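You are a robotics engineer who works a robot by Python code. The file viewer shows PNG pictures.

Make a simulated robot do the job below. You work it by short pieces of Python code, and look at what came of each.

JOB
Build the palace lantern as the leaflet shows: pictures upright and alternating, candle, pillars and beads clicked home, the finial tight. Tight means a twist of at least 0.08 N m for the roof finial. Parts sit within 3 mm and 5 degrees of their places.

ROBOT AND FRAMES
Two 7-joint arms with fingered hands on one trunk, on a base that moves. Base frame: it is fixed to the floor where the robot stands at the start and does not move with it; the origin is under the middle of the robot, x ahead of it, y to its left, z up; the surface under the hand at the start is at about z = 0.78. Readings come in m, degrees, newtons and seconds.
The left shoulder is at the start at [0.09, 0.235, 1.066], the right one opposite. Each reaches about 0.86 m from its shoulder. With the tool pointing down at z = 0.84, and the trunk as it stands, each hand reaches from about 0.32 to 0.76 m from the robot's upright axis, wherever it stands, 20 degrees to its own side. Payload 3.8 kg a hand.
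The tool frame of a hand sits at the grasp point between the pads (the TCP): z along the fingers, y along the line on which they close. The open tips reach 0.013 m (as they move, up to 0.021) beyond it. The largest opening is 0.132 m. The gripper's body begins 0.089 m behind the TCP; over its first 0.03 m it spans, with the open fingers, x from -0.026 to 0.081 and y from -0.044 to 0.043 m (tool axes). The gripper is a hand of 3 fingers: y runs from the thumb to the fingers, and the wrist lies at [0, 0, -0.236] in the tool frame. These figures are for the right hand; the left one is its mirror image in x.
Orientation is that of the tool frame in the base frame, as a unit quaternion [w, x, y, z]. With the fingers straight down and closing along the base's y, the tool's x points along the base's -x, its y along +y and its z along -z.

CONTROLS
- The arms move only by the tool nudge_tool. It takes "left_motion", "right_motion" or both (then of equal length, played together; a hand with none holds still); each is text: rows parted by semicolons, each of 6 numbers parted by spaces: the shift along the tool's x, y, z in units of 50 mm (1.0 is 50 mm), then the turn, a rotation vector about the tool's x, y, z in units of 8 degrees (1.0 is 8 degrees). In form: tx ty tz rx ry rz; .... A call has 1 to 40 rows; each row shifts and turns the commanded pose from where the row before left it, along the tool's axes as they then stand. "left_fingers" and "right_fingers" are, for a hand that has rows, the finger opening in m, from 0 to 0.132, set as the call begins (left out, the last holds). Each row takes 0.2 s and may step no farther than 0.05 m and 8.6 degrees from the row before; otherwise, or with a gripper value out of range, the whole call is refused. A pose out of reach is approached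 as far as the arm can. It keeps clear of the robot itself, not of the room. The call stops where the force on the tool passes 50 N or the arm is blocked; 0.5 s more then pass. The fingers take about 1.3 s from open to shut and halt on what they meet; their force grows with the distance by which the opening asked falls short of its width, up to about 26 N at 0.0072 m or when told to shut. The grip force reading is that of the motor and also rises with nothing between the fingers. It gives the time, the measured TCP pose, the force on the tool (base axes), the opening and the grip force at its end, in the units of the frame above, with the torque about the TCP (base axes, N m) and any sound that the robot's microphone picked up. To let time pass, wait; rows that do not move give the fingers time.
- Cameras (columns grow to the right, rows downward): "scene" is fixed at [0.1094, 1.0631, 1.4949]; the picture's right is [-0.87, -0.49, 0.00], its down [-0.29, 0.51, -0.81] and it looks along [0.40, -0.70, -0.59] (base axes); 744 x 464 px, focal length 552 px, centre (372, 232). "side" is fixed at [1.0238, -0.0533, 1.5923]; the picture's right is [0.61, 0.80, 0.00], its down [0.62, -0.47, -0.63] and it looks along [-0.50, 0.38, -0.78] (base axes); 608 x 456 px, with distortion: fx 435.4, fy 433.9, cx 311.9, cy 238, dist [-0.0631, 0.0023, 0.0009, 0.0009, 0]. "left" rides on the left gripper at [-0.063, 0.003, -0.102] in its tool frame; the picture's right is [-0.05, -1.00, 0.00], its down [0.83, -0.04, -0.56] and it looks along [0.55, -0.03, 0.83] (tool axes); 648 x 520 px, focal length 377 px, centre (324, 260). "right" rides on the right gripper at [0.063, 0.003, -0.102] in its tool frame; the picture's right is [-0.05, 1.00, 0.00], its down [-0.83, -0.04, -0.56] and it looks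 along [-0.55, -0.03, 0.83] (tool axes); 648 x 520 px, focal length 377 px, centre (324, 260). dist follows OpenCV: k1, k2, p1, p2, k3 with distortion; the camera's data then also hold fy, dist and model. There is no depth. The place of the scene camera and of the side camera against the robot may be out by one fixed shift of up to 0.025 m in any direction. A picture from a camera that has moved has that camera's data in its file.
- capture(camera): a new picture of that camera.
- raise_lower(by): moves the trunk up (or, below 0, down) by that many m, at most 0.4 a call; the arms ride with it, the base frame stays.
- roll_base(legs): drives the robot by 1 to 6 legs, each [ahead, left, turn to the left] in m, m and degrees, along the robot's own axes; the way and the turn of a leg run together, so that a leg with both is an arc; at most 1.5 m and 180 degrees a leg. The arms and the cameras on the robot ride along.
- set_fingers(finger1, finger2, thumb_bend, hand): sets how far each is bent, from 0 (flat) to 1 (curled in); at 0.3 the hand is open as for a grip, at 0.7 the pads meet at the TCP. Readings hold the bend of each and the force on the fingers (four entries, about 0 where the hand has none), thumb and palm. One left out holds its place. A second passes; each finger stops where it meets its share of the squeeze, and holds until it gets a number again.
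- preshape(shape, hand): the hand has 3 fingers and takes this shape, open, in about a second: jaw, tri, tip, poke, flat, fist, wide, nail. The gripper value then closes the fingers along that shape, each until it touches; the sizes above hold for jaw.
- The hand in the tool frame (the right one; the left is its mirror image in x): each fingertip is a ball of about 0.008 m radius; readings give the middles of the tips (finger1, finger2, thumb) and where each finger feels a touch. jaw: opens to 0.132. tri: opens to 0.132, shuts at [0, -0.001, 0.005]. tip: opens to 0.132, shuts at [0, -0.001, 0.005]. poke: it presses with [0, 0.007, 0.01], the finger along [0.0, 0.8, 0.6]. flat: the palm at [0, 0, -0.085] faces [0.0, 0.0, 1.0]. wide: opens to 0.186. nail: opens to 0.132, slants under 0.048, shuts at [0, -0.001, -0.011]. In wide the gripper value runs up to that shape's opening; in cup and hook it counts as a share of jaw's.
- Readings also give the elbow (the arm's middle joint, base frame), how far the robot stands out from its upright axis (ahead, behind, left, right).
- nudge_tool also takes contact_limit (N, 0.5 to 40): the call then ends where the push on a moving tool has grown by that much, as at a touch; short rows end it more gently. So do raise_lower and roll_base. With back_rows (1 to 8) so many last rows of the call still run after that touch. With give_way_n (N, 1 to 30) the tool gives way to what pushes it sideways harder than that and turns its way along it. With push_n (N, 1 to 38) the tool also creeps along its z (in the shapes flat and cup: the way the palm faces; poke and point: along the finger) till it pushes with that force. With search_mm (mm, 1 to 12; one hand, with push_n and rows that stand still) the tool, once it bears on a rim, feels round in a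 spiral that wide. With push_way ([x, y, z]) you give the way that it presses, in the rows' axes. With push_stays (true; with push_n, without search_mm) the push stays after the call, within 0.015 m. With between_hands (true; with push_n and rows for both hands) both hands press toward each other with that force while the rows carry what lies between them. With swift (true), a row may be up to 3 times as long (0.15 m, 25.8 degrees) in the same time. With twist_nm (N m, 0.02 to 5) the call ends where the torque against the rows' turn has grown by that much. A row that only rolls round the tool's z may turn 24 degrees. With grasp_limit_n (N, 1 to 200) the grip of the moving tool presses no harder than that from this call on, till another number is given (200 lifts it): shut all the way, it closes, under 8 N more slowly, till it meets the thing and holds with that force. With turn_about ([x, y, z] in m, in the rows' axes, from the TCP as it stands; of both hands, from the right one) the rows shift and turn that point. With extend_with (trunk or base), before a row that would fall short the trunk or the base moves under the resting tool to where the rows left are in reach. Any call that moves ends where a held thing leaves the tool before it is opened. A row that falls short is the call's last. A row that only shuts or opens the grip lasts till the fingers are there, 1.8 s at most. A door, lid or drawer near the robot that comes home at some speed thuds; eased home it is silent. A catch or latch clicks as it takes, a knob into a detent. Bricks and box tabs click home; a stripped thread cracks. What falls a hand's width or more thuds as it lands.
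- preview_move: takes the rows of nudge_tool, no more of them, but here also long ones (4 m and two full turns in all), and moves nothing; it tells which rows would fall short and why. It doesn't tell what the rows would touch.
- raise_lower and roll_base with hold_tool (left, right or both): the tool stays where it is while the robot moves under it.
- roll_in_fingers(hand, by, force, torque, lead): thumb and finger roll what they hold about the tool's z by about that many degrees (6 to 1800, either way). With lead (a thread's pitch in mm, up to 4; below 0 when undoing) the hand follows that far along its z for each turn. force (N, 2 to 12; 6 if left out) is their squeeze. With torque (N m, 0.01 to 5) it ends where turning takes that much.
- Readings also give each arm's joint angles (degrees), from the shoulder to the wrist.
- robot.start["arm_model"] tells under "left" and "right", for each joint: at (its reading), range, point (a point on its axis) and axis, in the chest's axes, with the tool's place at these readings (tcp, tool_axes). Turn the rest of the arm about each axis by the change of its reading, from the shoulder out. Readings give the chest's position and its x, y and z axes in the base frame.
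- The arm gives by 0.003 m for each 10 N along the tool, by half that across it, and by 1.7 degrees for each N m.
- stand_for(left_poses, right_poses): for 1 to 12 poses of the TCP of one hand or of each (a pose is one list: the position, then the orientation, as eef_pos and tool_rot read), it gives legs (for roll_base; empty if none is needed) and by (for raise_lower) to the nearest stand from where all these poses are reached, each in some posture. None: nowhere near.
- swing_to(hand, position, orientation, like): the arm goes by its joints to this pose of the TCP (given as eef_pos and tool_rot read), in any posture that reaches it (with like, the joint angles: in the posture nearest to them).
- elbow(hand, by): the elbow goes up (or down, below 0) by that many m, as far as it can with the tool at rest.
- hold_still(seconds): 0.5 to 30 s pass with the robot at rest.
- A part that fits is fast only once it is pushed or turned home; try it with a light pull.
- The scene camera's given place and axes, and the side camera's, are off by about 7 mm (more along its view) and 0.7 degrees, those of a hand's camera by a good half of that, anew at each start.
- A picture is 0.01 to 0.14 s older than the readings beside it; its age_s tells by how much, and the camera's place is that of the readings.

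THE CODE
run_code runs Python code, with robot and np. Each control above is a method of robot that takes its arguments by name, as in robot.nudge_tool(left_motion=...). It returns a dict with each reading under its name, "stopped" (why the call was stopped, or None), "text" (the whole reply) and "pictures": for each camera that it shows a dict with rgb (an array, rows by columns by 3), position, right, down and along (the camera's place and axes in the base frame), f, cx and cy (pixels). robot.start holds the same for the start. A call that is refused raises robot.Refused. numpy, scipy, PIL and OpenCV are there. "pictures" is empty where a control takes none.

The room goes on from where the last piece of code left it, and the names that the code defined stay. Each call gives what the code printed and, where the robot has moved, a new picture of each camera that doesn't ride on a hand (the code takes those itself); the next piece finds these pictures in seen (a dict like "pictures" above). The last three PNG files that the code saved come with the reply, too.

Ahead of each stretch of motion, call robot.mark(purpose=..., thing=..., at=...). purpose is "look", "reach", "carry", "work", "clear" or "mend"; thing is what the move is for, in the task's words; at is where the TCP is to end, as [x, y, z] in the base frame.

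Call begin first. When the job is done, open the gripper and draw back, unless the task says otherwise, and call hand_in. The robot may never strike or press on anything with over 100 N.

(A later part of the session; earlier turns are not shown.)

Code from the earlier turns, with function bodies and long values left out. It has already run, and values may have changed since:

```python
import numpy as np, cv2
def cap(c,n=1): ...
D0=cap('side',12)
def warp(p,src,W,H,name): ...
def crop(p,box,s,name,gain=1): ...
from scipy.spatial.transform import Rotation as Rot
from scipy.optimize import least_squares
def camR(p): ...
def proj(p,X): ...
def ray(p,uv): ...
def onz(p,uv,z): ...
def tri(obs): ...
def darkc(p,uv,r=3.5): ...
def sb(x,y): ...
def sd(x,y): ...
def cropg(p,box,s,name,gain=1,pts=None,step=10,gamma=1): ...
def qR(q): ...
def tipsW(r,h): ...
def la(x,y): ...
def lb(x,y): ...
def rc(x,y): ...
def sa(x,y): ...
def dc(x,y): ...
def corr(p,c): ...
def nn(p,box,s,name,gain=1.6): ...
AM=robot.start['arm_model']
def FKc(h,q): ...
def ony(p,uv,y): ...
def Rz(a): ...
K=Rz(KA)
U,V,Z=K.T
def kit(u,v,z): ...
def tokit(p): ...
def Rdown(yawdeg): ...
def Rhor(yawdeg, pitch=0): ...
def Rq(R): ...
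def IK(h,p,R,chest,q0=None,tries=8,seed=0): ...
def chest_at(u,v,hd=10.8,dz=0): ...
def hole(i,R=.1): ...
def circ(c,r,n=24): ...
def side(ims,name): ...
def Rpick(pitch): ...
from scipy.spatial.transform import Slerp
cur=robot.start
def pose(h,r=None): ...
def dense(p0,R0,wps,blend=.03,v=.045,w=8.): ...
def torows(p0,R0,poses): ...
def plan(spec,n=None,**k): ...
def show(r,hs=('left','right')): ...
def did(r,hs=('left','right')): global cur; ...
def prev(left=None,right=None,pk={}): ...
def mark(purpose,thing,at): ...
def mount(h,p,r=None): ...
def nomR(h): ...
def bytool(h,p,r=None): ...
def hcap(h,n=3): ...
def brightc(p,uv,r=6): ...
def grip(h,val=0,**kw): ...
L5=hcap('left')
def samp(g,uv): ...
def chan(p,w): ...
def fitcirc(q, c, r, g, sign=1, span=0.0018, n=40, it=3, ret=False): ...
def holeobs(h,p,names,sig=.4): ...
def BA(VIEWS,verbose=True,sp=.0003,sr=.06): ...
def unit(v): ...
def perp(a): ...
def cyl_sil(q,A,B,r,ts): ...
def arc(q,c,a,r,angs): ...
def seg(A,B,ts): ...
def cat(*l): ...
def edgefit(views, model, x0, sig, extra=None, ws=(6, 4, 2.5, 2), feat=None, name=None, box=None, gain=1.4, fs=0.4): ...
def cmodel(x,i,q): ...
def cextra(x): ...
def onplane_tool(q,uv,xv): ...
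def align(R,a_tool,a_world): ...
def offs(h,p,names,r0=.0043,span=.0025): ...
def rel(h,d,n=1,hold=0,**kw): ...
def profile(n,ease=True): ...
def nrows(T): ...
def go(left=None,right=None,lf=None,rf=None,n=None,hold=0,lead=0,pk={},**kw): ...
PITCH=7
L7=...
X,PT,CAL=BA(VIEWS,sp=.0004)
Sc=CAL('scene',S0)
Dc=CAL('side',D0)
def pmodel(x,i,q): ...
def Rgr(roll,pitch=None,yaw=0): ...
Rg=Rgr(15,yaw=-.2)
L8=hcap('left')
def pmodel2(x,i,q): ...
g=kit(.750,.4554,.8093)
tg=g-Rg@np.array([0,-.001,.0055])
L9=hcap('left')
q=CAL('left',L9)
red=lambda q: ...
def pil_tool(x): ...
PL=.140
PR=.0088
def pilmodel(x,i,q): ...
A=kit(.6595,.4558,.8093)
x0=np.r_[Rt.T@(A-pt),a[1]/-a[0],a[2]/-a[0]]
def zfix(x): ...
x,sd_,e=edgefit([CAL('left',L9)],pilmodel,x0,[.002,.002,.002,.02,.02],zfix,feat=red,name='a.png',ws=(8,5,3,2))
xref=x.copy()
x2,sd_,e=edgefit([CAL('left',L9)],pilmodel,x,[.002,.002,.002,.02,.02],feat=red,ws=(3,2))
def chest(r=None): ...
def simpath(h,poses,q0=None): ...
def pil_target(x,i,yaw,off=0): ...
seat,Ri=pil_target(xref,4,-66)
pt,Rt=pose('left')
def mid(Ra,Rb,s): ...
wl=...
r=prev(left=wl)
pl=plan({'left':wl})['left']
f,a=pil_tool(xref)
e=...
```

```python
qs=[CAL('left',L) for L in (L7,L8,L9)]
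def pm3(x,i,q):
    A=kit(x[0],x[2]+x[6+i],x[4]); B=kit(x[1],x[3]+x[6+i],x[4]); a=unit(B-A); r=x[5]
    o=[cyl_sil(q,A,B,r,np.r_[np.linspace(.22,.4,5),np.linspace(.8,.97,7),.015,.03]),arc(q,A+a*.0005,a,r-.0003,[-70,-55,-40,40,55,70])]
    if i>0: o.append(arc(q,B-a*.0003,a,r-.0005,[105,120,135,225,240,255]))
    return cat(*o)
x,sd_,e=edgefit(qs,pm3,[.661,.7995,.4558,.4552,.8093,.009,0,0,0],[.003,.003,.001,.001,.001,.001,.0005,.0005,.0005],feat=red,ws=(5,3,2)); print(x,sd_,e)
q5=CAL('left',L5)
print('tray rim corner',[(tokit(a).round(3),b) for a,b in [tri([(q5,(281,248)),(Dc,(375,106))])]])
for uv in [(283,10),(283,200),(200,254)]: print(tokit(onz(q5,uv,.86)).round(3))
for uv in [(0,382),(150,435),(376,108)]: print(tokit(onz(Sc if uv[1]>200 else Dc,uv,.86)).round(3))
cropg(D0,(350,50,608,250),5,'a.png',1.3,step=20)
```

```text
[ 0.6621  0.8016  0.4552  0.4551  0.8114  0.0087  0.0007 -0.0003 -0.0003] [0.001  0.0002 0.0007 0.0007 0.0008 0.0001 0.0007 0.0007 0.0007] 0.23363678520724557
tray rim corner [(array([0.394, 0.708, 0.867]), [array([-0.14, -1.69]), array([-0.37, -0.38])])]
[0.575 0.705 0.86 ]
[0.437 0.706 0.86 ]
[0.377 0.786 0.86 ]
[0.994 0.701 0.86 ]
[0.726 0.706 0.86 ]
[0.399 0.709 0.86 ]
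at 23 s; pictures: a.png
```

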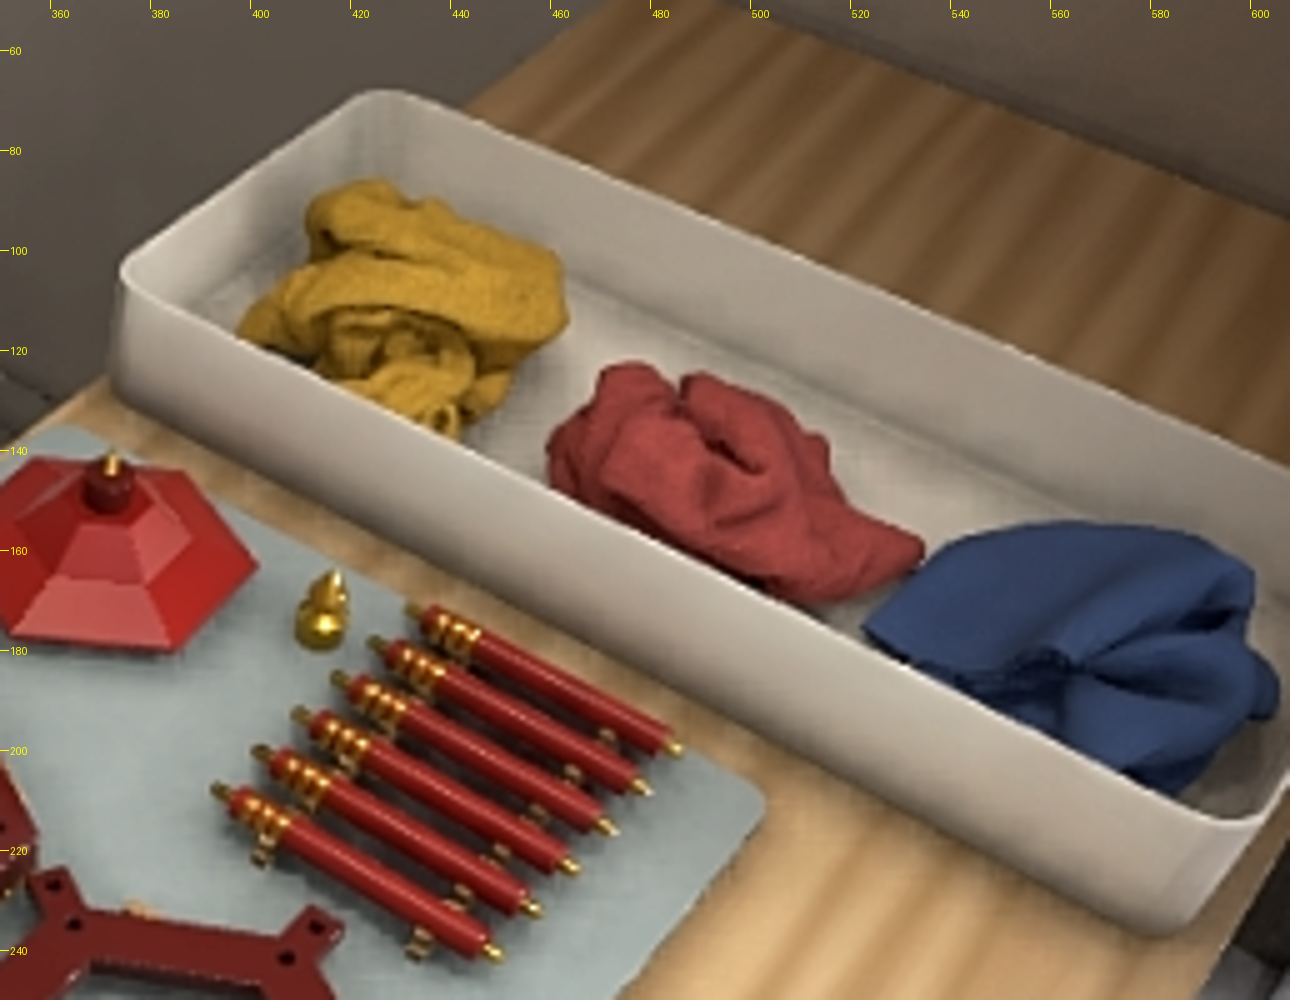

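```python
xref=x2.copy()
def sph(A,B,r0,r1=None,n=6):
    t=np.linspace(0,1,n)[:,None]; r1=r0 if r1 is None else r1
    return np.c_[np.array(A)*(1-t)+np.array(B)*t,r0*(1-t)+r1*t]
def hand_sph(h,op):
    e=op/2-.0125; S=[]
    for x in (-.012,.012):
        t=[x,.0205+e,.005]; d=[x,.035+e*.8,-.013]; m=[x,.0436+e*.45,-.047]; b=[x,.027,-.09]
        S+=[sph(t,d,.008,.0095,4),sph(d,m,.0095,.012,5),sph(m,b,.012,.012,5)]
    t=[0,-.0213-e,.0045]; d=[0,-.031-e*.8,-.0156]; m=[0,-.049-e*.45,-.044]; b=[0,-.03,-.09]
    S+=[sph(t,d,.008,.0095,4),sph(d,m,.0095,.013,5),sph(m,b,.013,.013,5)]
    for z in (-.108,-.122,-.136): S.append(sph([0,-.017,z],[0,.017,z],.028,n=3))
    S.append(sph([0,0,-.15],[0,0,-.236],.035,.038))
    s=-1 if h=='left' else 1
    S.append(sph([s*.03,0,-.125],[s*.068,0,-.11],.016,.019,3))
    return np.concatenate(S)
def sd_box(P,lo,hi): 
    d=np.maximum(np.array(lo)-P,P-np.array(hi)); return np.linalg.norm(np.maximum(d,0),axis=1)+np.minimum(d.max(1),0)
def sd_cyl(P,c,r,z0,z1):
    d=np.c_[np.hypot(P[:,0]-c[0],P[:,1]-c[1])-r,np.maximum(z0-P[:,2],P[:,2]-z1)]; return np.linalg.norm(np.maximum(d,0),axis=1)+np.minimum(d.max(1),0)
Ck=tokit(PT['bc'])
OB={'table':lambda P:sd_box(P,[.375,-.5,.74],[1.1,1.3,.79]),'tray':lambda P:sd_box(P,[.375,.703,.78],[1.02,1.0,.868]),
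 'base':lambda P:sd_cyl(P,Ck,.12,.78,.823),'candle':lambda P:np.minimum(sd_cyl(P,Ck,.019,.8,.883),sd_cyl(P,Ck,.004,.8,.91)),
 'roof':lambda P:np.min([sd_cyl(P,(.493,.565),r,.78,z) for r,z in ((.088,.806),(.07,.815),(.05,.828),(.03,.846),(.015,.863),(.004,.875))],0),
 'finial':lambda P:sd_cyl(P,(.615,.6),.014,.78,.841),'ring':lambda P:sd_cyl(P,(.736,.283),.135,.78,.815),
 'leaflet':lambda P:np.maximum((np.array([.905,0,.785])-P)@unit([.26,0,-.15]),np.maximum(P[:,2]-1.05,np.maximum(P[:,1]-.33,-.07-P[:,1])))}
PANK={1:(.644,.096),2:(.719,.096),3:(.793,.096),4:(.644,-.004),5:(.719,-.004),6:(.793,-.004)}
for k,(u,v) in PANK.items(): OB[f'P{k}']=lambda P,u=u,v=v:sd_box(P,[u-.003,v-.038,.78],[u+.003,v+.038,.949])
def addpil(i): OB[f'pil{i}']=lambda P,c=tokit(PT[f'b{i}']):np.minimum(sd_cyl(P,c,.009,.8,.963),sd_cyl(P,c,.0035,.8,.977))
def clear(S,skip=()):
    P=S[:,:3]@K; d={k:(f(P)-S[:,3]).min() for k,f in OB.items() if k not in skip}; k=min(d,key=d.get); return round(d[k]*1e3),k
def hand_w(h,p,R,op): S=hand_sph(h,op); return np.c_[p+S[:,:3]@R.T,S[:,3]]
def arm_w(P_): return np.r_[sph(P_[1],P_[3],.045,n=8),sph(P_[3],P_[5],.046,.038,10)]
def family(h,p,R,q0):
    cp,ca=chest(); lo,hi=np.array(AM[h]['range']).T; pc=ca.T@(p-cp); Rc_=ca.T@R; out=[]; q=np.array(q0,float)
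    for ez in (1.1,1.05,1.0,.95,.9,.85,.8):
        def f(q):
            a,B,P_,_=FKc(h,q); return np.r_[(a-pc)*1000,Rot.from_matrix(B@Rc_.T).as_rotvec()*300,((cp+ca@P_[3])[2]-ez)*100]
        r=least_squares(f,np.clip(q,lo+.1,hi-.1),bounds=(lo,hi),max_nfev=40); q=r.x; P_=cp+FKc(h,q)[2]@ca.T
        m=np.minimum(q-lo,hi-q); out.append((P_[3][2],np.linalg.norm(r.fun[:6]),m.min(),m.argmin()+1,clear(arm_w(P_))))
    return out
for i,yaws in [(4,(-55,-62,-70,-110,-118)),(5,(-70,-85)),(3,(-95,-105)),(0,(-70,-85)),(2,(-95,-105)),(1,(-75,-90))]:
    for yaw in yaws:
        s,R=pil_target(xref,i,yaw); print('hole',i,yaw,'hand',clear(hand_w('left',s,R,.028)),' '.join(f'[{a:.2f} e{e:.0f} m{m:.0f}(j{j}) {c[0]}{c[1][:2]}]' for a,e,m,j,c in family('left',s,R,[90,65,-55,135,-140,40,-35])))
    addpil(i)
for i in range(6): del OB[f'pil{i}']
```

```text
hole 4 -55 hand (7, 'candle') [0.78 e9 m0(j5) 20ta] [0.78 e8 m0(j5) 22ta] [0.77 e6 m0(j5) 25ta] [0.77 e5 m0(j5) 27ta] [0.77 e3 m0(j5) 29ta] [0.76 e2 m0(j5) 31ta] [0.76 e1 m0(j5) 32ta]
hole 4 -62 hand (0, 'candle') [0.85 e7 m0(j5) -24tr] [0.85 e6 m0(j5) -21tr] [0.84 e4 m0(j5) -18tr] [0.84 e3 m0(j5) -15tr] [0.84 e2 m0(j5) -12tr] [0.83 e0 m0(j5) -9tr] [0.80 e0 m3(j4) 13ta]
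hole 4 -70 hand (-9, 'candle') [0.92 e5 m0(j5) 1tr] [0.91 e3 m0(j5) -2tr] [0.91 e2 m0(j5) -5tr] [0.91 e1 m0(j5) -7tr] [0.90 e0 m2(j5) -14tr] [0.85 e0 m7(j4) -18tr] [0.80 e0 m7(j4) 12ta]
hole 4 -110 hand (-3, 'candle') [0.95 e3 m0(j7) 30ro] [0.95 e2 m0(j7) 29ro] [0.95 e1 m0(j7) 27ro] [0.95 e0 m0(j7) 26ro] [0.90 e0 m11(j7) 0tr] [0.85 e0 m20(j7) -17ro] [0.80 e0 m28(j7) -35ta]
hole 4 -118 hand (2, 'candle') [0.94 e3 m0(j7) 24ro] [0.94 e2 m0(j7) 22ro] [0.94 e1 m0(j7) 21ro] [0.94 e0 m0(j7) 19ro] [0.90 e0 m7(j7) -5ro] [0.85 e0 m17(j7) -24ro] [0.80 e0 m24(j6) -36ta]
hole 5 -70 hand (11, 'candle') [0.98 e2 m0(j5) 41ro] [0.98 e1 m0(j5) 40ro] [0.98 e0 m0(j5) 40ro] [0.95 e0 m21(j4) 32ro] [0.90 e0 m21(j4) -10tr] [0.85 e0 m22(j4) -18tr] [0.80 e0 m22(j4) -1ta]
hole 5 -85 hand (18, 'candle') [1.10 e0 m33(j5) 72ro] [1.05 e0 m9(j5) 60ro] [1.03 e1 m0(j5) 56ro] [1.03 e1 m0(j5) 55ro] [1.03 e2 m0(j5) 54ro] [1.03 e3 m0(j5) 54ro] [1.03 e3 m0(j5) 53ro]
hole 3 -95 hand (17, 'candle') [1.10 e0 m6(j4) 72ro] [1.05 e0 m6(j4) 68ro] [1.03 e1 m0(j5) 67ro] [1.03 e1 m0(j5) 67ro] [1.03 e2 m0(j5) 66ro] [1.03 e3 m0(j5) 66ro] [1.03 e4 m0(j5) 66ro]
hole 3 -105 hand (14, 'candle') [0.97 e3 m0(j7) 45ro] [0.96 e2 m0(j7) 44ro] [0.96 e1 m0(j7) 43ro] [0.95 e0 m3(j7) 36tr] [0.90 e0 m15(j4) -5tr] [0.85 e0 m16(j4) -8tr] [0.80 e0 m16(j4) 11ta]
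hole 0 -70 hand (28, 'roof') [1.10 e0 m21(j4) 28ro] [1.05 e0 m20(j5) 28ro] [1.02 e0 m0(j5) 28ro] [1.02 e1 m0(j5) 27ro] [1.02 e2 m0(j5) 26ro] [1.02 e3 m0(j5) 25ro] [1.02 e4 m0(j5) 25ro]
hole 0 -85 hand (58, 'roof') [1.10 e0 m13(j5) 60ro] [1.06 e0 m0(j5) 60ro] [1.06 e1 m0(j5) 60ro] [1.06 e2 m0(j5) 59ro] [1.06 e2 m0(j5) 58ro] [1.06 e3 m0(j5) 58ro] [1.06 e4 m0(j5) 57ro]
hole 2 -95 hand (46, 'roof') [1.10 e0 m1(j5) 49ro] [1.10 e1 m0(j5) 49ro] [1.10 e2 m0(j5) 48ro] [1.09 e2 m0(j5) 48ro] [1.09 e3 m0(j5) 47ro] [1.09 e4 m0(j5) 47ro] [1.09 e5 m0(j5) 46ro]
hole 2 -105 hand (28, 'roof') [1.12 e0 m0(j5) 30ro] [1.12 e1 m0(j5) 29ro] [1.12 e2 m0(j5) 28ro] [1.12 e2 m0(j5) 28ro] [1.12 e3 m0(j5) 27ro] [1.12 e4 m0(j5) 26ro] [1.12 e4 m0(j5) 25ro]
hole 1 -75 hand (28, 'roof') [1.10 e0 m12(j4) 64tr] [1.06 e0 m0(j5) 60tr] [1.06 e1 m0(j5) 59tr] [1.06 e2 m0(j5) 59tr] [1.05 e2 m0(j5) 58tr] [1.05 e3 m0(j5) 58tr] [1.05 e4 m0(j5) 57tr]
hole 1 -90 hand (21, 'roof') [1.10 e0 m0(j5) 58ro] [1.10 e1 m0(j5) 58ro] [1.10 e1 m0(j5) 57ro] [1.10 e2 m0(j5) 56ro] [1.10 e3 m0(j5) 56ro] [1.09 e3 m0(j5) 55ro] [1.09 e4 m0(j5) 55ro]
at 23 s; pictures: none, as the robot has not moved
```

```python
def ik_el(h,p,R,ez,q0,ch=None):
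    cp,ca=ch or chest(); lo,hi=np.array(AM[h]['range']).T; pc=ca.T@(p-cp); Rc_=ca.T@R
    def f(q):
        a,B,P_,_=FKc(h,q); return np.r_[(a-pc)*1000,Rot.from_matrix(B@Rc_.T).as_rotvec()*300,((cp+ca@P_[3])[2]-ez)*100]
    r=least_squares(f,np.clip(q0,lo+.1,hi-.1),bounds=(lo,hi),max_nfev=40); q=r.x; P_=cp+FKc(h,q)[2]@ca.T
    return q,np.linalg.norm(r.fun),np.minimum(q-lo,hi-q).min(),P_
for i,yaws in [(4,(-50,-56,-120,-128)),(5,(-65,-75,-90,-105)),(3,(-90,-100,-110)),(0,(-60,-75,-90)),(2,(-90,-100,-115)),(1,(-65,-80,-95,-110))]:
    for yaw in yaws:
        s,R=pil_target(xref,i,yaw); print('hole',i,yaw,'hand',clear(hand_w('left',s,R,.028)))
        for ez in (.95,1.03,1.12,1.2):
            seen_=[]
            for q0 in ([90,65,-55,135,-90,30,-90],[90,65,-55,135,-90,-30,-90],[90,65,-55,135,-20,-40,-160],[90,65,-55,135,0,-40,160]):
                q,e,m,P_=ik_el('left',s,R,ez,q0)
                if e<.5 and m>2 and not any(np.abs(q-w).max()<5 for w in seen_): seen_.append(q); print('    ',ez,q.round(0),round(m),clear(arm_w(P_)))
    addpil(i)
for i in range(6): del OB[f'pil{i}']
```

```text
hole 4 -50 hand (12, 'candle')
hole 4 -56 hand (6, 'candle')
hole 4 -120 hand (3, 'candle')
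     1.03 [102.  54. -85.  95.  -2.  55. 164.] 8 (82, 'roof')
     1.12 [ 125.   50. -118.   95. -151.  -60.  -41.] 13 (86, 'base')
     1.12 [ 125.   50. -118.   95.   29.   60.  139.] 29 (86, 'base')
hole 4 -128 hand (9, 'candle')
     1.03 [105.  49. -86.  86.  -3.  66. 164.] 8 (87, 'ring')
     1.12 [ 126.   44. -121.   86. -153.  -70.  -39.] 11 (87, 'ring')
     1.12 [ 126.   44. -121.   86.   27.   70.  141.] 26 (87, 'ring')
hole 5 -65 hand (7, 'candle')
     0.95 [ 69.  66. -54. 127.  18. -11. 141.] 17 (36, 'tray')
     1.03 [  91.   72.  -81.  127.  -47.  -17. -147.] 17 (54, 'roof')
     1.12 [ 121.   69. -117.  127.  -65.  -34. -120.] 17 (70, 'roof')
hole 5 -75 hand (13, 'candle')
     0.95 [  70.   65.  -51.  119.  -59.   11. -141.] 25 (29, 'roof')
     1.03 [  91.   72.  -79.  120. -125.  -10.  -69.] 24 (48, 'roof')
     1.03 [ 91.  72. -79. 120.  55.  10. 111.] 24 (48, 'roof')
     1.12 [ 120.   69. -117.  119.  -96.  -30.  -90.] 25 (65, 'roof')
     1.12 [ 120.   69. -116.  119.   84.   30.   90.] 25 (65, 'roof')
hole 5 -90 hand (21, 'candle')
     0.95 [  74.   61.  -51.  105.  -31.   34. -170.] 2 (33, 'roof')
     1.03 [ 94.  68. -79. 106.   7.  30. 158.] 14 (61, 'roof')
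     1.12 [ 121.   65. -117.  106. -133.  -40.  -55.] 30 (85, 'roof')
     1.12 [ 121.   65. -117.  106.   47.   40.  126.] 30 (85, 'roof')
hole 5 -105 hand (34, 'candle')
     1.03 [ 99.  61. -82.  90.   1.  52. 164.] 8 (82, 'roof')
     1.12 [ 123.   57. -121.   90. -146.  -59.  -42.] 18 (109, 'finial')
     1.12 [ 123.   57. -121.   90.   34.   59.  138.] 26 (109, 'finial')
hole 3 -90 hand (20, 'candle')
     0.95 [  58.   72.  -49.  141.  -61.   13. -146.] 3 (39, 'tray')
     1.03 [  84.   79.  -80.  142. -136.   -9.  -68.] 2 (78, 'roof')
     1.03 [ 84.  79. -80. 142.  44.   9. 112.] 2 (79, 'roof')
     1.12 [ 120.   75. -122.  141. -102.  -28. -101.] 3 (83, 'roof')
     1.12 [ 120.   75. -122.  141.   78.   28.   79.] 3 (83, 'roof')
hole 3 -100 hand (15, 'candle')
     0.95 [  63.   69.  -50.  133.  -39.   26. -165.] 7 (36, 'tray')
     1.03 [ 86.  77. -79. 134.   3.  21. 153.] 10 (59, 'roof')
     1.12 [ 120.   73. -119.  134. -131.  -30.  -71.] 10 (67, 'roof')
     1.12 [ 120.   73. -119.  134.   49.   30.  109.] 10 (67, 'roof')
hole 3 -110 hand (12, 'candle')
     1.03 [ 90.  73. -80. 126.  -4.  34. 161.] 11 (51, 'roof')
     1.12 [ 120.   70. -117.  126. -149.  -39.  -53.] 15 (65, 'roof')
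     1.12 [ 120.   70. -117.  126.   31.   39.  127.] 18 (65, 'roof')
hole 0 -60 hand (30, 'roof')
     0.95 [  46.   74.  -30.  129. -101.    7. -100.] 15 (30, 'roof')
     0.95 [ 46.  74. -30. 129.  79.  -7.  80.] 15 (31, 'roof')
     1.03 [  68.   86.  -59.  130.  -80.  -10. -115.] 14 (30, 'roof')
     1.12 [ 116.   87. -118.  130.  -84.  -30. -107.] 14 (30, 'roof')
hole 0 -75 hand (34, 'roof')
     0.95 [  51.   73.  -31.  117.  -35.   27. -166.] 6 (35, 'roof')
     1.03 [ 72.  84. -61. 118.  11.  23. 153.] 19 (35, 'roof')
     1.12 [ 116.   85. -116.  118. -128.  -34.  -64.] 26 (35, 'roof')
     1.12 [ 116.   85. -116.  118.   52.   34.  116.] 26 (35, 'roof')
hole 0 -90 hand (60, 'candle')
     1.03 [ 82.  79. -68. 104.   0.  44. 163.] 9 (62, 'finial')
     1.12 [ 118.   78. -118.  104. -148.  -50.  -45.] 16 (62, 'finial')
     1.12 [ 118.   78. -118.  104.   32.   50.  135.] 29 (62, 'finial')
hole 2 -90 hand (56, 'candle')
     0.95 [  24.   76.  -12.  137.  -36.   36. -170.] 2 (47, 'tray')
     1.03 [ 37.  91. -32. 138.  -6.  29. 160.] 6 (64, 'roof')
     1.12 [ 110.   98. -117.  139. -151.  -34.  -59.] 5 (64, 'roof')
     1.12 [ 110.   98. -117.  139.   29.   34.  121.] 5 (64, 'roof')
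hole 2 -100 hand (35, 'roof')
     1.03 [ 53.  89. -46. 131.  -8.  41. 163.] 9 (38, 'roof')
     1.12 [ 113.   93. -116.  132. -162.  -43.  -47.] 2 (38, 'roof')
     1.12 [ 113.   93. -116.  132.   18.   43.  133.] 12 (38, 'roof')
hole 2 -115 hand (28, 'roof')
     1.03 [ 74.  84. -63. 121. -10.  57. 165.] 7 (30, 'roof')
     1.12 [ 117.   84. -116.  121.   11.   57.  140.] 23 (30, 'roof')
hole 1 -65 hand (40, 'roof')
     0.95 [  13.   75.   -1.  137.  -48.   18. -157.] 7 (48, 'tray')
     1.03 [  16.   91.  -12.  137. -159.  -13.  -42.] 5 (61, 'tray')
     1.03 [ 16.  91. -12. 137.  21.  13. 138.] 7 (61, 'tray')
     1.12 [  97.  105. -105.  140. -117.  -28.  -86.] 4 (73, 'tray')
     1.12 [  97.  105. -105.  140.   63.   28.   94.] 4 (73, 'tray')
hole 1 -80 hand (23, 'roof')
     1.03 [ 34.  91. -25. 126.  -1.  33. 161.] 11 (55, 'tray')
     1.12 [ 106.  100. -111.  128. -149.  -38.  -53.] 15 (61, 'roof')
     1.12 [ 106.  100. -110.  128.   31.   38.  127.] 16 (61, 'roof')
hole 1 -95 hand (23, 'roof')
     1.03 [ 57.  88. -46. 115.  -5.  51. 164.] 8 (55, 'tray')
     1.12 [ 113.   92. -115.  115. -161.  -54.  -41.] 3 (59, 'tray')
     1.12 [ 113.   92. -115.  115.   19.   54.  139.] 29 (59, 'tray')
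hole 1 -110 hand (41, 'roof')
     1.03 [ 76.  82. -63. 103.  -8.  68. 164.] 8 (62, 'tray')
     1.12 [ 117.   82. -118.  103.   13.   70.  142.] 29 (65, 'finial')
at 23 s; pictures: none, as the robot has not moved
```

```python
def fkw(h,q):
    cp,ca=chest(); a,B,P_,_=FKc(h,q); return cp+ca@a,ca@B,cp+P_@ca.T
def pil_w(x,p,R):
    f,a=pil_tool(x); S=np.r_[sph(f,f+a*PL,.009,n=10),sph(f-a*.011,f+a*(PL+.011),.004,n=2)]; return np.c_[p+S[:,:3]@R.T,S[:,3]]
def simswing(h,qa,qb,held=None,op=.022,n=13,skip=(),verbose=True):
    worst=(999,)
    for s in np.linspace(0,1,n):
        q=np.array(qa)*(1-s)+np.array(qb)*s; p,R,P_=fkw(h,q)
        c=[clear(hand_w(h,p,R,op),skip),clear(arm_w(P_),skip)]+([clear(held(p,R),skip)] if held else [])
        if verbose: print(f'{s:.2f}',tokit(p).round(3),c)
        worst=min(worst,*c)
    return worst
OB['rack']=lambda P:sd_box(P,[.645,.48,.78],[.813,.645,.821])
seat,Ri=pil_target(xref,4,-126); hov=seat+[0,0,.032]
qb,e,m,_=ik_el('left',hov,Ri,1.16,[126,44,-121,86,-150,-70,-40]); print(qb.round(0),e,m)
pt,Rt=pose('left'); lift=[(pt-Rt[:,2]*.025,Rt,.025),(kit(.725,.43,.90),Rt)]
qa=simpath('left',plan({'left':lift})['left'])[-1][0]; print(qa.round(0))
print(simswing('left',qa,qb,lambda p,R:pil_w(xref,p,R)))
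```

```text
[ 134.   45. -127.   90. -145.  -71.  -42.] 5.367939131958355e-13 18.55645966410171
[128.  38. -95.  50. -77. 101. -52.]
0.00 [0.725 0.43  0.9  ] [(68, 'ring'), (211, 'roof'), (74, 'ring')]
0.08 [0.777 0.419 0.888] [(56, 'ring'), (213, 'roof'), (41, 'ring')]
0.17 [0.824 0.4   0.887] [(56, 'ring'), (214, 'roof'), (20, 'ring')]
0.25 [0.861 0.371 0.894] [(64, 'ring'), (216, 'roof'), (11, 'ring')]
0.33 [0.884 0.334 0.907] [(60, 'leaflet'), (217, 'roof'), (10, 'ring')]
0.42 [0.889 0.291 0.92 ] [(62, 'leaflet'), (212, 'ring'), (14, 'ring')]
0.50 [0.874 0.245 0.93 ] [(76, 'leaflet'), (199, 'ring'), (20, 'ring')]
0.58 [0.84  0.203 0.937] [(53, 'P3'), (185, 'ring'), (23, 'ring')]
0.67 [0.788 0.17  0.939] [(22, 'P3'), (171, 'ring'), (20, 'P3')]
0.75 [0.723 0.151 0.938] [(7, 'P2'), (158, 'ring'), (3, 'P2')]
0.83 [0.649 0.15  0.937] [(10, 'P1'), (144, 'ring'), (3, 'P1')]
0.92 [0.574 0.168 0.938] [(37, 'P1'), (131, 'ring'), (33, 'base')]
1.00 [0.503 0.204 0.943] [(33, 'candle'), (119, 'base'), (16, 'base')]
(3, 'P1')
at 23 s; pictures: none, as the robot has not moved
```

```python
def wristpath(h,qa,qb,pts,n,wfrac=(0,1),blend=.06):
    # TCP along pts; wrist joints and elbow height blend from qa to qb
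    pa_,Ra,Pa=fkw(h,qa); pb_,Rb,Pb=fkw(h,qb); f,T=dense(pts[0],np.eye(3),[(p,None) for p in pts[1:]],blend=blend)
    q=np.array(qa,float); out=[]; qs=[]
    for s in profile(n):
        p=f(s*T)[0]; w=np.clip((s-wfrac[0])/(wfrac[1]-wfrac[0]),0,1); qw=np.array(qa[4:])*(1-w)+np.array(qb[4:])*w; ez=Pa[3][2]*(1-s)+Pb[3][2]*s+.03*np.sin(np.pi*s)
        def g(x):
            a,B,P_=fkw(h,np.r_[x,qw]); return np.r_[(a-p)*1000,(P_[3][2]-ez)*100]
        q=np.r_[least_squares(g,q[:4],max_nfev=30).x,qw]; out.append((p,fkw(h,q)[1])); qs.append(q)
    return out,qs
def fixends(poses,R0fk,R0,R1):
    e0=Rot.from_matrix(R0@R0fk.T).as_rotvec(); e1=Rot.from_matrix(R1@poses[-1][1].T).as_rotvec(); n=len(poses)
    return [(p,Rot.from_rotvec(e0*(1-(i+1)/n)+e1*(i+1)/n).as_matrix()@R) for i,(p,R) in enumerate(poses)]
def steps(h,poses):
    p0,R0=pose(h); o=[]
    for p,R in poses: o.append((np.linalg.norm(p-p0),np.degrees(Rot.from_matrix(R0.T@R).magnitude()))); p0,R0=p,R
    return np.array(o)
def check(h,poses,held=None,op=.022,skip=(),every=1):
    for k,((p,R),(q_,e,P_)) in enumerate(zip(poses,simpath(h,poses))):
        if k%every==0 or k==len(poses)-1: print(k,tokit(p).round(3),q_.round(0),f'e{e:.0f} el{P_[3][2]:.2f}',clear(hand_w(h,p,R,op),skip),clear(arm_w(P_),skip),clear(held(p,R),skip) if held else '')
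pt,Rt=pose('left'); l1=pt+[0,0,.0]-Rt[:,2]*.024
lift=[(pt-Rt[:,2]*.008,Rt),(l1,Rt)]
qa=simpath('left',lift)[-1][0]
seat,Ri=pil_target(xref,4,-126); hov=seat+[0,0,.022]
qb,e,m,_=ik_el('left',hov,Ri,1.15,[126,44,-121,86,-150,-70,-40])
ps,qs=wristpath('left',qa,qb,[l1,kit(.725,.41,.94),kit(.60,.25,.985),seat+[0,0,.06],hov],22,(0.03,.93))
ps=lift+fixends(ps,fkw('left',qa)[1],Rt,Ri)
print(steps('left',ps).max(0)); check('left',ps,lambda p,R:pil_w(xref,p,R))
print(robot.preview_move(left_motion='; '.join(torows(pt,Rt,ps)))['text'] if steps('left',ps).max(0)[1]<100 else '')
```

```text
[ 0.0229 17.8401]
0 [0.752 0.452 0.822] [116.  32. -82.  37. -93. 100. -60.] e0 el1.07 (0, 'rack') (151, 'roof') (18, 'rack')
1 [0.754 0.448 0.838] [119.  31. -85.  35. -90. 100. -61.] e0 el1.08 (11, 'ring') (164, 'roof') (25, 'rack')
2 [0.751 0.444 0.849] [119.  36. -85.  42. -85.  98. -61.] e0 el1.09 (19, 'ring') (170, 'roof') (31, 'ring')
3 [0.745 0.436 0.87 ] [118.  50. -81.  69. -88.  88. -60.] e0 el1.11 (41, 'ring') (186, 'roof') (26, 'rack')
4 [0.739 0.429 0.89 ] [117.  59. -78.  85. -93.  79. -58.] e0 el1.11 (61, 'rack') (199, 'roof') (29, 'rack')
5 [0.732 0.42  0.909] [116.  66. -76.  96. -97.  71. -57.] e0 el1.12 (81, 'rack') (198, 'tray') (34, 'rack')
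6 [0.724 0.409 0.925] [ 114.   71.  -73.  105. -102.   63.  -56.] e0 el1.11 (93, 'ring') (193, 'tray') (43, 'rack')
7 [0.714 0.396 0.937] [ 111.   74.  -72.  111. -106.   56.  -56.] e0 el1.11 (104, 'ring') (189, 'tray') (52, 'ring')
8 [0.702 0.381 0.947] [ 108.   77.  -70.  116. -109.   49.  -56.] e0 el1.11 (113, 'ring') (186, 'tray') (48, 'ring')
9 [0.689 0.364 0.953] [ 106.   79.  -69.  119. -111.   42.  -57.] e0 el1.10 (118, 'ring') (182, 'tray') (46, 'ring')
10 [0.676 0.347 0.958] [ 103.   80.  -68.  121. -112.   34.  -59.] e0 el1.10 (123, 'ring') (173, 'roof') (46, 'ring')
11 [0.662 0.329 0.963] [ 101.   80.  -68.  122. -111.   27.  -63.] e0 el1.09 (110, 'candle') (163, 'roof') (48, 'ring')
12 [0.648 0.312 0.968] [ 100.   80.  -69.  122. -106.   19.  -70.] e0 el1.09 (99, 'candle') (153, 'roof') (46, 'base')
13 [0.634 0.294 0.973] [ 97.  78. -67. 121. -90.  14. -88.] e0 el1.07 (91, 'candle') (141, 'roof') (47, 'base')
14 [0.62  0.277 0.977] [  86.   73.  -54.  119.  -73.   18. -111.] e0 el1.03 (84, 'candle') (116, 'tray') (50, 'base')
15 [0.604 0.262 0.98 ] [  78.   67.  -44.  116.  -63.   25. -126.] e0 el0.99 (77, 'candle') (72, 'tray') (52, 'base')
16 [0.587 0.248 0.981] [  74.   60.  -38.  113.  -56.   33. -138.] e0 el0.95 (71, 'candle') (38, 'tray') (53, 'base')
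17 [0.569 0.236 0.98 ] [  72.   55.  -35.  109.  -51.   41. -146.] e0 el0.93 (66, 'candle') (13, 'tray') (52, 'base')
18 [0.549 0.226 0.978] [  72.   49.  -34.  105.  -47.   50. -152.] e0 el0.91 (60, 'candle') (2, 'tray') (50, 'base')
19 [0.528 0.216 0.975] [  73.   43.  -32.  100.  -46.   61. -156.] e0 el0.89 (55, 'candle') (7, 'roof') (48, 'base')
20 [0.51  0.207 0.97 ] [  74.   36.  -30.   94.  -47.   73. -157.] e0 el0.88 (50, 'candle') (-14, 'roof') (43, 'base')
21 [0.503 0.204 0.954] [  74.   32.  -29.   90.  -50.   80. -157.] e0 el0.87 (38, 'candle') (-19, 'roof') (26, 'base')
22 [0.503 0.204 0.938] [  73.   30.  -28.   89.  -53.   82. -156.] e0 el0.86 (27, 'candle') (-20, 'roof') (10, 'base')
23 [0.503 0.204 0.933] [  73.   29.  -26.   89.  -55.   84. -155.] e0 el0.86 (24, 'candle') (-19, 'roof') (6, 'base')
every row is in reach
left fingertips at the last pose, as now bent (base frame): [[0.467, 0.281, 0.944], [0.468, 0.283, 0.92], [0.442, 0.296, 0.932]]
at 23 s; pictures: scene, side
```

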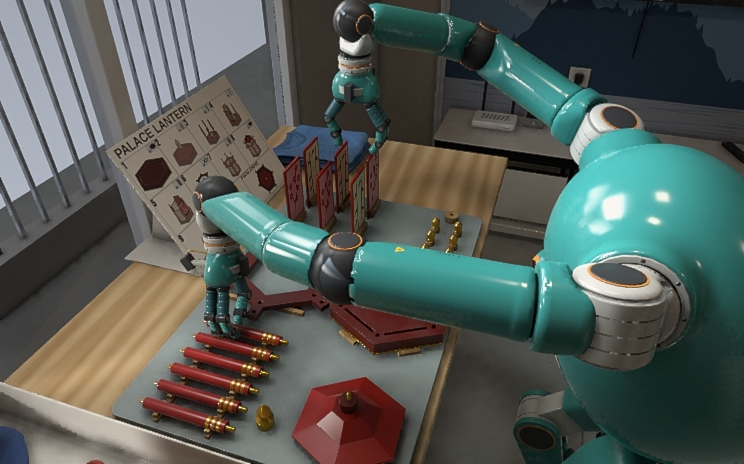

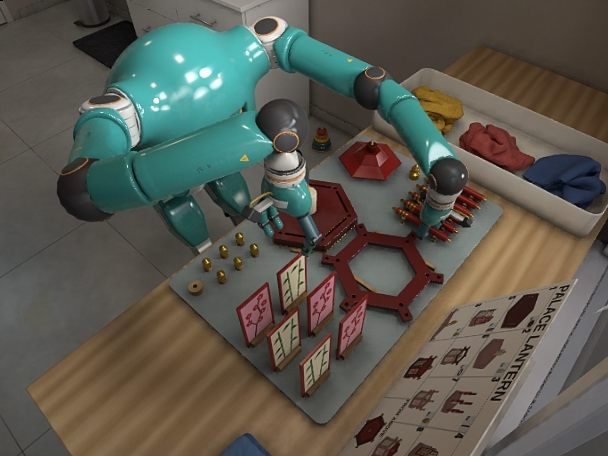

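```python
hov=seat+[0,0,.03]
qb,e,m,_=ik_el('left',hov,Ri,1.14,[126,44,-121,86,-150,-70,-40]); print(qb.round(0))
for pm,s in [(kit(.68,.37,.96),.38),(kit(.65,.34,.965),.42),(kit(.66,.36,.97),.35)]:
    Rm=Rhor(-52,90-90*s*1.45); Rm=Rot.from_rotvec(np.zeros(3)).as_matrix()@Rm
    # take the orientation from a posture with the wrist pitched down by 42 degrees
    def g(x): a,B,P_=fkw('left',np.r_[x,-105,42,-55]); return np.r_[(a-pm)*1000,(P_[3][2]-1.11)*100]
    qm=np.r_[least_squares(g,[108,77,-70,116]).x,-105,42,-55]; Rm=fkw('left',qm)[1]
    wl=[(l1,Rt,.025),(pm*.45+l1*.55+[0,0,.015],mid(Rt,Rm,.35)),(pm,Rm)]
    pl=plan({'left':wl})['left']; qa=simpath('left',pl)[-1][0]
    print(len(pl),qm.round(0),qa.round(0),min(clear(pil_w(xref,p,R)) for p,R in pl[2:]))
    print(simswing('left',qa,qb,lambda p,R:pil_w(xref,p,R),n=9))
```

```text
[ 129.   48. -120.   90. -152.  -68.  -37.]
12 [ 107.   81.  -69.  119. -105.   42.  -55.] [ 104.   80.  -65.  119. -105.   44.  -56.] (41, 'rack')
0.00 [0.68 0.37 0.96] [(124, 'ring'), (181, 'tray'), (56, 'ring')]
0.12 [0.699 0.323 0.972] [(135, 'ring'), (177, 'roof'), (59, 'ring')]
0.25 [0.703 0.279 0.984] [(129, 'P2'), (165, 'roof'), (66, 'ring')]
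0.38 [0.693 0.239 0.991] [(98, 'P1'), (157, 'roof'), (72, 'ring')]
0.50 [0.669 0.206 0.994] [(68, 'P1'), (152, 'roof'), (63, 'P1')]
0.62 [0.633 0.183 0.989] [(46, 'P1'), (147, 'candle'), (33, 'P1')]
0.75 [0.59  0.173 0.977] [(40, 'P1'), (136, 'base'), (48, 'P1')]
0.88 [0.545 0.179 0.96 ] [(59, 'candle'), (124, 'base'), (36, 'base')]
1.00 [0.503 0.204 0.941] [(31, 'candle'), (117, 'base'), (14, 'base')]
(14, 'base')
12 [ 108.   79.  -68.  123. -105.   42.  -55.] [ 104.   79.  -64.  123. -105.   44.  -56.] (43, 'ring')
0.00 [0.65  0.34  0.965] [(112, 'candle'), (180, 'tray'), (52, 'base')]
0.12 [0.669 0.296 0.978] [(126, 'candle'), (178, 'roof'), (60, 'base')]
0.25 [0.676 0.256 0.989] [(108, 'P1'), (167, 'roof'), (71, 'ring')]
0.38 [0.669 0.221 0.996] [(81, 'P1'), (158, 'roof'), (77, 'ring')]
0.50 [0.649 0.192 0.997] [(62, 'P1'), (150, 'candle'), (46, 'P1')]
0.62 [0.618 0.174 0.992] [(40, 'P1'), (138, 'candle'), (30, 'P1')]
0.75 [0.58  0.168 0.979] [(43, 'P1'), (132, 'candle'), (55, 'P1')]
0.88 [0.54  0.177 0.961] [(57, 'candle'), (123, 'base'), (37, 'base')]
1.00 [0.503 0.204 0.941] [(31, 'candle'), (117, 'base'), (14, 'base')]
(14, 'base')
12 [ 106.   82.  -67.  123. -105.   42.  -55.] [ 104.   81.  -64.  123. -105.   43.  -55.] (44, 'rack')
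0.00 [0.66 0.36 0.97] [(128, 'candle'), (184, 'tray'), (62, 'base')]
0.12 [0.679 0.315 0.982] [(137, 'candle'), (181, 'roof'), (68, 'ring')]
0.25 [0.685 0.272 0.993] [(126, 'P1'), (168, 'roof'), (75, 'ring')]
0.38 [0.678 0.234 1.   ] [(95, 'P1'), (160, 'roof'), (80, 'ring')]
0.50 [0.656 0.203 1.   ] [(71, 'P1'), (153, 'roof'), (56, 'P1')]
0.62 [0.624 0.181 0.994] [(47, 'P1'), (145, 'candle'), (34, 'P1')]
0.75 [0.584 0.172 0.98 ] [(44, 'P1'), (136, 'base'), (54, 'P1')]
0.88 [0.542 0.18  0.962] [(58, 'candle'), (124, 'base'), (38, 'base')]
1.00 [0.503 0.204 0.941] [(31, 'candle'), (117, 'base'), (14, 'base')]
(14, 'base')
at 23 s; pictures: none, as the robot has not moved
```

```python
def midpose(pm,q5=-105,q6=38,q7=-55,ez=1.11):
    def g(x): a,B,P_=fkw('left',np.r_[x,q5,q6,q7]); return np.r_[(a-pm)*1000,(P_[3][2]-ez)*100]
    qm=np.r_[least_squares(g,[108,77,-70,116]).x,q5,q6,q7]; return fkw('left',qm)[1],qm
pm=kit(.645,.36,.965); Rm,qm=midpose(pm)
wl=[(l1,Rt,.025),(pm*.45+l1*.55+[0,0,.015],mid(Rt,Rm,.35)),(pm,Rm)]
mark('carry','pillar',seat)
r=go(left=wl)
print(r['left_fingertips'],r['left_finger forces'],tokit(r['left_elbow']))
print(simswing('left',cur['left_joint angles'],qb,lambda p,R:pil_w(xref,p,R),n=9,verbose=False))
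L10=hcap('left')
x,sd_,e=edgefit([CAL('left',L10)],pilmodel,xref,[.002,.002,.002,.02,.02],feat=red,ws=(6,3,2),name='a.png'); print(x,xref,e)
```

```text
t 25.7 stopped: None
  left kit [0.6451 0.3588 0.965 ] F [-0.4, 0.1, -0.5] T [-0.04, 0.0, -0.03] open 0.0154 grip 25.7 q [95, 81, -56, 125, -106, 43, -57]
  > left_touch: [[-0.0112, 0.0091, 0.0038], [0.0121, 0.008, 0.0045], [0.0005, -0.0094, 0.0028]]
  > left joints allow a turn about the tool's z of: [120.0, -270.0]
[[-0.0114, 0.014, 0.0052], [0.012, 0.0145, 0.0057], [0.0005, -0.0154, 0.003]] [11.9, 11.9, 0.0, 0.1, 23.7, 0.1] [0.377  0.764  1.0847]
(16, 'base')
[ 0.0885 -0.0008  0.0142  0.0024 -0.1248] [ 0.0887 -0.0008  0.0142  0.0025 -0.1222] 0.1186454369172058
at 26 s; pictures: scene, side, a.png
```

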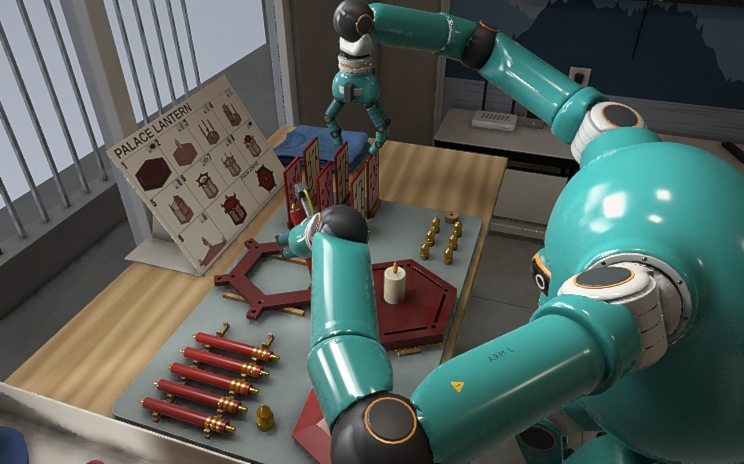

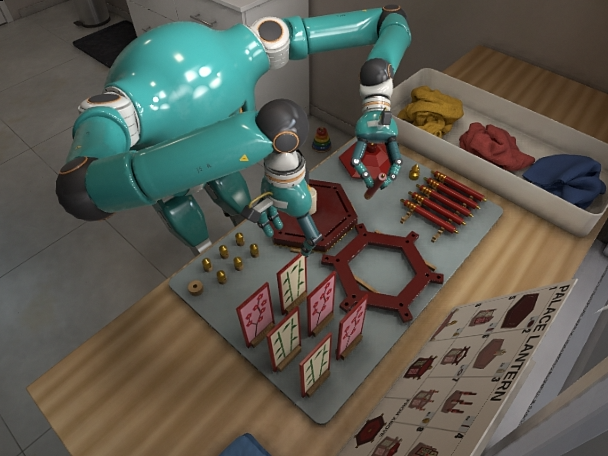

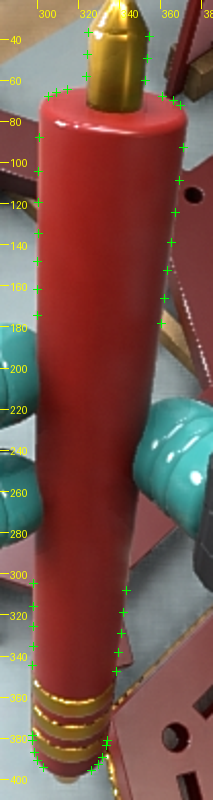

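```python
def swing(h,p,R,q): return did(robot.swing_to(hand=h,position=[float(v) for v in p],orientation=Rq(R),like=[float(v) for v in q]),[h])
r=swing('left',hov,Ri,qb)
print(tokit(r['left_elbow']),(pose('left')[0]-hov).round(4),np.degrees(Rot.from_matrix(pose('left')[1]@Ri.T).as_rotvec()))
L11=hcap('left'); q=CAL('left',L11); R11=hcap('right'); D11=cap('side',4)
x,sd_,e=edgefit([q],pilmodel,xref,[.002,.002,.002,.02,.02],feat=red,ws=(6,3,2)); print(x,xref,e)
pt,Rt=pose('left'); f,a=pil_tool(x); ends=np.array([pt+Rt@(f-a*.013),pt+Rt@f,pt+Rt@(f+a*PL),pt+Rt@(f+a*(PL+.013))])
H=np.array([PT[k] for k in PT if k[0]=='b' and len(k)==2])
cropg(L11,(0,0,648,520),2,'a.png',1.4,proj(q,np.r_[H,ends]),step=50)
cropg(R11,(0,0,648,520),2,'b.png',1.8,proj(CAL('right',R11),np.r_[H,ends]),step=50)
cropg(D11,(240,150,360,260),9,'c.png',1.5,proj(CAL('side',D11),np.r_[H,ends]))
```

```text
Traceback (most recent call last):
  File "code38", line 2, in <module>
    r=swing('left',hov,Ri,qb)
  File "code38", line 1, in swing
    def swing(h,p,R,q): return did(robot.swing_to(hand=h,position=[float(v) for v in p],orientation=Rq(R),like=[float(v) for v in q]),[h])
                                   ~~~~~~~~~~~~~~^^^^^^^^^^^^^^^^^^^^^^^^^^^^^^^^^^^^^^^^^^^^^^^^^^^^^^^^^^^^^^^^^^^^^^^^^^^^^^^^^^^^
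Refused: it found no way there; nothing moved
at 26 s; pictures: scene, side
```

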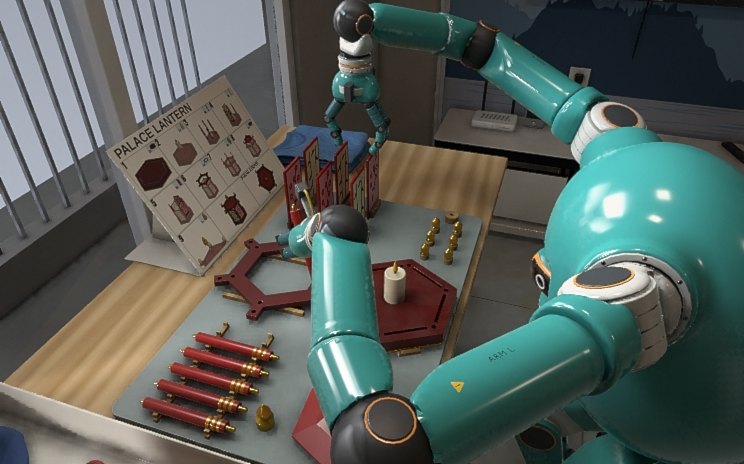

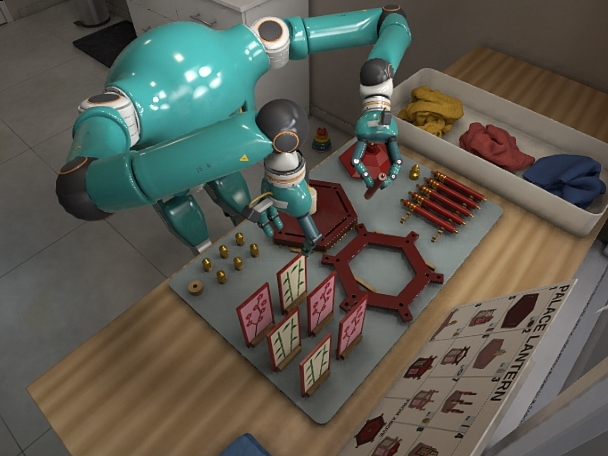

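```python
R2_=pil_target(xref,4,-92)[1]; p2=kit(.585,.275,.99)
q2_,e,m,_=ik_el('left',p2,R2_,1.16,[121,65,-117,106,-125,-40,-60]); print(q2_.round(0),e,m)
w=simswing('left',cur['left_joint angles'],q2_,lambda p,R:pil_w(xref,p,R),n=7)
if w[0]>25:
    r=swing('left',p2,R2_,q2_); print(tokit(r['left_elbow']))
    wl=[(seat+[0,0,.055]+kit(.008,.006,0),Ri),(seat+[0,0,.022],Ri,.02)]
    pl=plan({'left':wl})['left']; check('left',pl,lambda p,R:pil_w(xref,p,R))
```

```text
[ 129.   72. -116.  108. -143.  -41.  -38.] 8.040826702561664e-11 20.92926767045742
0.00 [0.646 0.36  0.963] [(115, 'candle'), (168, 'tray'), (50, 'base')]
0.17 [0.664 0.329 0.977] [(124, 'candle'), (172, 'roof'), (60, 'base')]
0.33 [0.67  0.302 0.99 ] [(130, 'candle'), (163, 'roof'), (72, 'base')]
0.50 [0.664 0.282 0.999] [(128, 'candle'), (155, 'roof'), (79, 'base')]
0.67 [0.646 0.268 1.002] [(116, 'candle'), (149, 'roof'), (78, 'base')]
0.83 [0.619 0.265 0.999] [(98, 'candle'), (144, 'roof'), (71, 'base')]
1.00 [0.585 0.275 0.99 ] [(80, 'candle'), (141, 'roof'), (62, 'base')]
t 29.2 stopped: None
  left kit [0.5856 0.2755 0.9904] F [-0.6, 1.0, -1.0] T [0.03, 0.02, -0.02] open 0.0154 grip 25.6 q [126, 73, -112, 108, -146, -41, -36]
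  > left_touch: [[-0.0117, 0.0095, 0.0038], [0.0114, 0.0099, 0.0051], [0.0, -0.0086, 0.0029]]
[0.419  0.7096 1.1514]
0 [0.577 0.268 0.988] [ 128.   70. -115.  105. -146.  -45.  -36.] e0 el1.16 (76, 'candle') (144, 'roof') (57, 'candle')
1 [0.56  0.253 0.982] [ 130.   65. -118.  101. -147.  -52.  -36.] e0 el1.16 (67, 'candle') (152, 'roof') (50, 'candle')
2 [0.544 0.239 0.977] [ 132.   59. -121.   97. -147.  -59.  -37.] e0 el1.17 (60, 'candle') (148, 'rack') (49, 'base')
3 [0.528 0.225 0.972] [ 133.   53. -124.   93. -147.  -66.  -38.] e0 el1.17 (55, 'candle') (148, 'rack') (44, 'base')
4 [0.513 0.212 0.964] [ 134.   46. -126.   88. -147.  -73.  -39.] e0 el1.17 (50, 'candle') (141, 'ring') (37, 'base')
5 [0.507 0.207 0.949] [ 133.   44. -128.   89. -146.  -72.  -41.] e0 el1.16 (37, 'candle') (125, 'ring') (21, 'base')
6 [0.504 0.205 0.937] [ 132.   44. -128.   89. -145.  -71.  -43.] e0 el1.16 (27, 'candle') (113, 'base') (9, 'base')
7 [0.503 0.204 0.933] [ 132.   43. -128.   88. -145.  -71.  -43.] e0 el1.15 (24, 'candle') (109, 'base') (6, 'base')
at 29 s; pictures: scene, side
```

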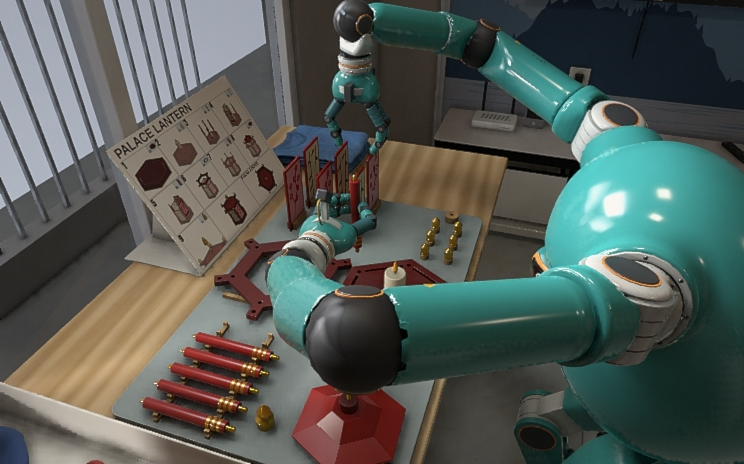

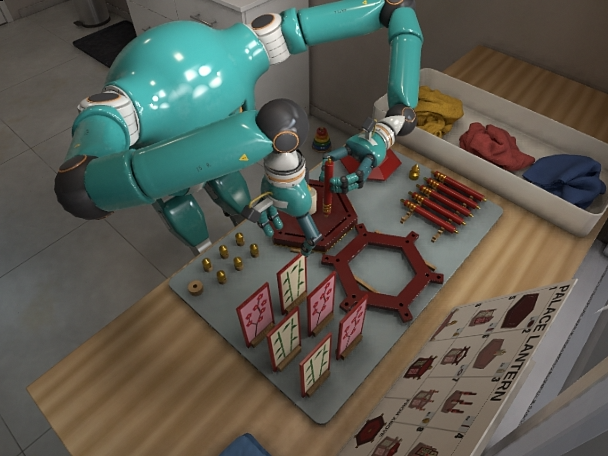

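```python
r=prev(left=wl)
if 'every row is in reach' in r['text']:
    r=go(left=wl,pk=dict(blend=.015)); hov=wl[-1][0]
    print(tokit(r['left_elbow']),(pose('left')[0]-hov).round(4),np.degrees(Rot.from_matrix(pose('left')[1]@Ri.T).as_rotvec()))
    L11=hcap('left'); q=CAL('left',L11); R11=hcap('right'); D11=cap('side',4); S11=cap('scene',4)
    x,sd_,e=edgefit([q],pilmodel,xref,[.002,.002,.002,.02,.02],feat=red,ws=(6,3,2)); print(x,xref,e)
    pt,Rt=pose('left'); f,a=pil_tool(x); ends=np.array([pt+Rt@(f-a*.013),pt+Rt@f,pt+Rt@(f+a*PL),pt+Rt@(f+a*(PL+.013))])
    H=np.array([PT[k] for k in PT if k[0]=='b' and len(k)==2])
    cropg(L11,(0,0,648,520),2,'a.png',1.4,proj(q,np.r_[H,ends]),step=50)
    cropg(R11,(0,0,648,520),2,'b.png',1.8,proj(CAL('right',R11),np.r_[H,ends]),step=50)
    side([cropg(D11,(240,150,340,260),8,None,1.5,proj(CAL('side',D11),np.r_[H,ends])),cropg(S11,(360,170,460,290),7,None,1.5,proj(CAL('scene',S11),np.r_[H,ends]))],'c.png')
```

```text
8 rows every row is in reach
left fingertips at the last pose, as now bent (base frame): [[0.466, 0.282, 0.944], [0.467, 0.285, 0.92], [0.441, 0.298, 0.932]]
t 31.1 stopped: None
  left kit [0.5031 0.2026 0.9325] F [-0.2, -0.2, -0.4] T [0.02, -0.01, 0.01] open 0.0154 grip 25.9 q [127, 48, -118, 90, -154, -67, -36]
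  > left_touch: [[-0.0121, 0.0089, 0.0041], [0.0118, 0.0093, 0.0058], [-0.0002, -0.0078, 0.0026]]
  > left joints allow a turn about the tool's z of: [140.0, -220.0]
[0.4926 0.5906 1.1306] [ 0.0003 -0.0012 -0.0009] [ 0.1935 -0.1271  0.3188]
[ 0.0883 -0.0007  0.0147  0.0019 -0.1291] [ 0.0887 -0.0008  0.0142  0.0025 -0.1222] 0.2004751240589191
at 31 s; pictures: scene, side, a.png, b.png, c.png
```

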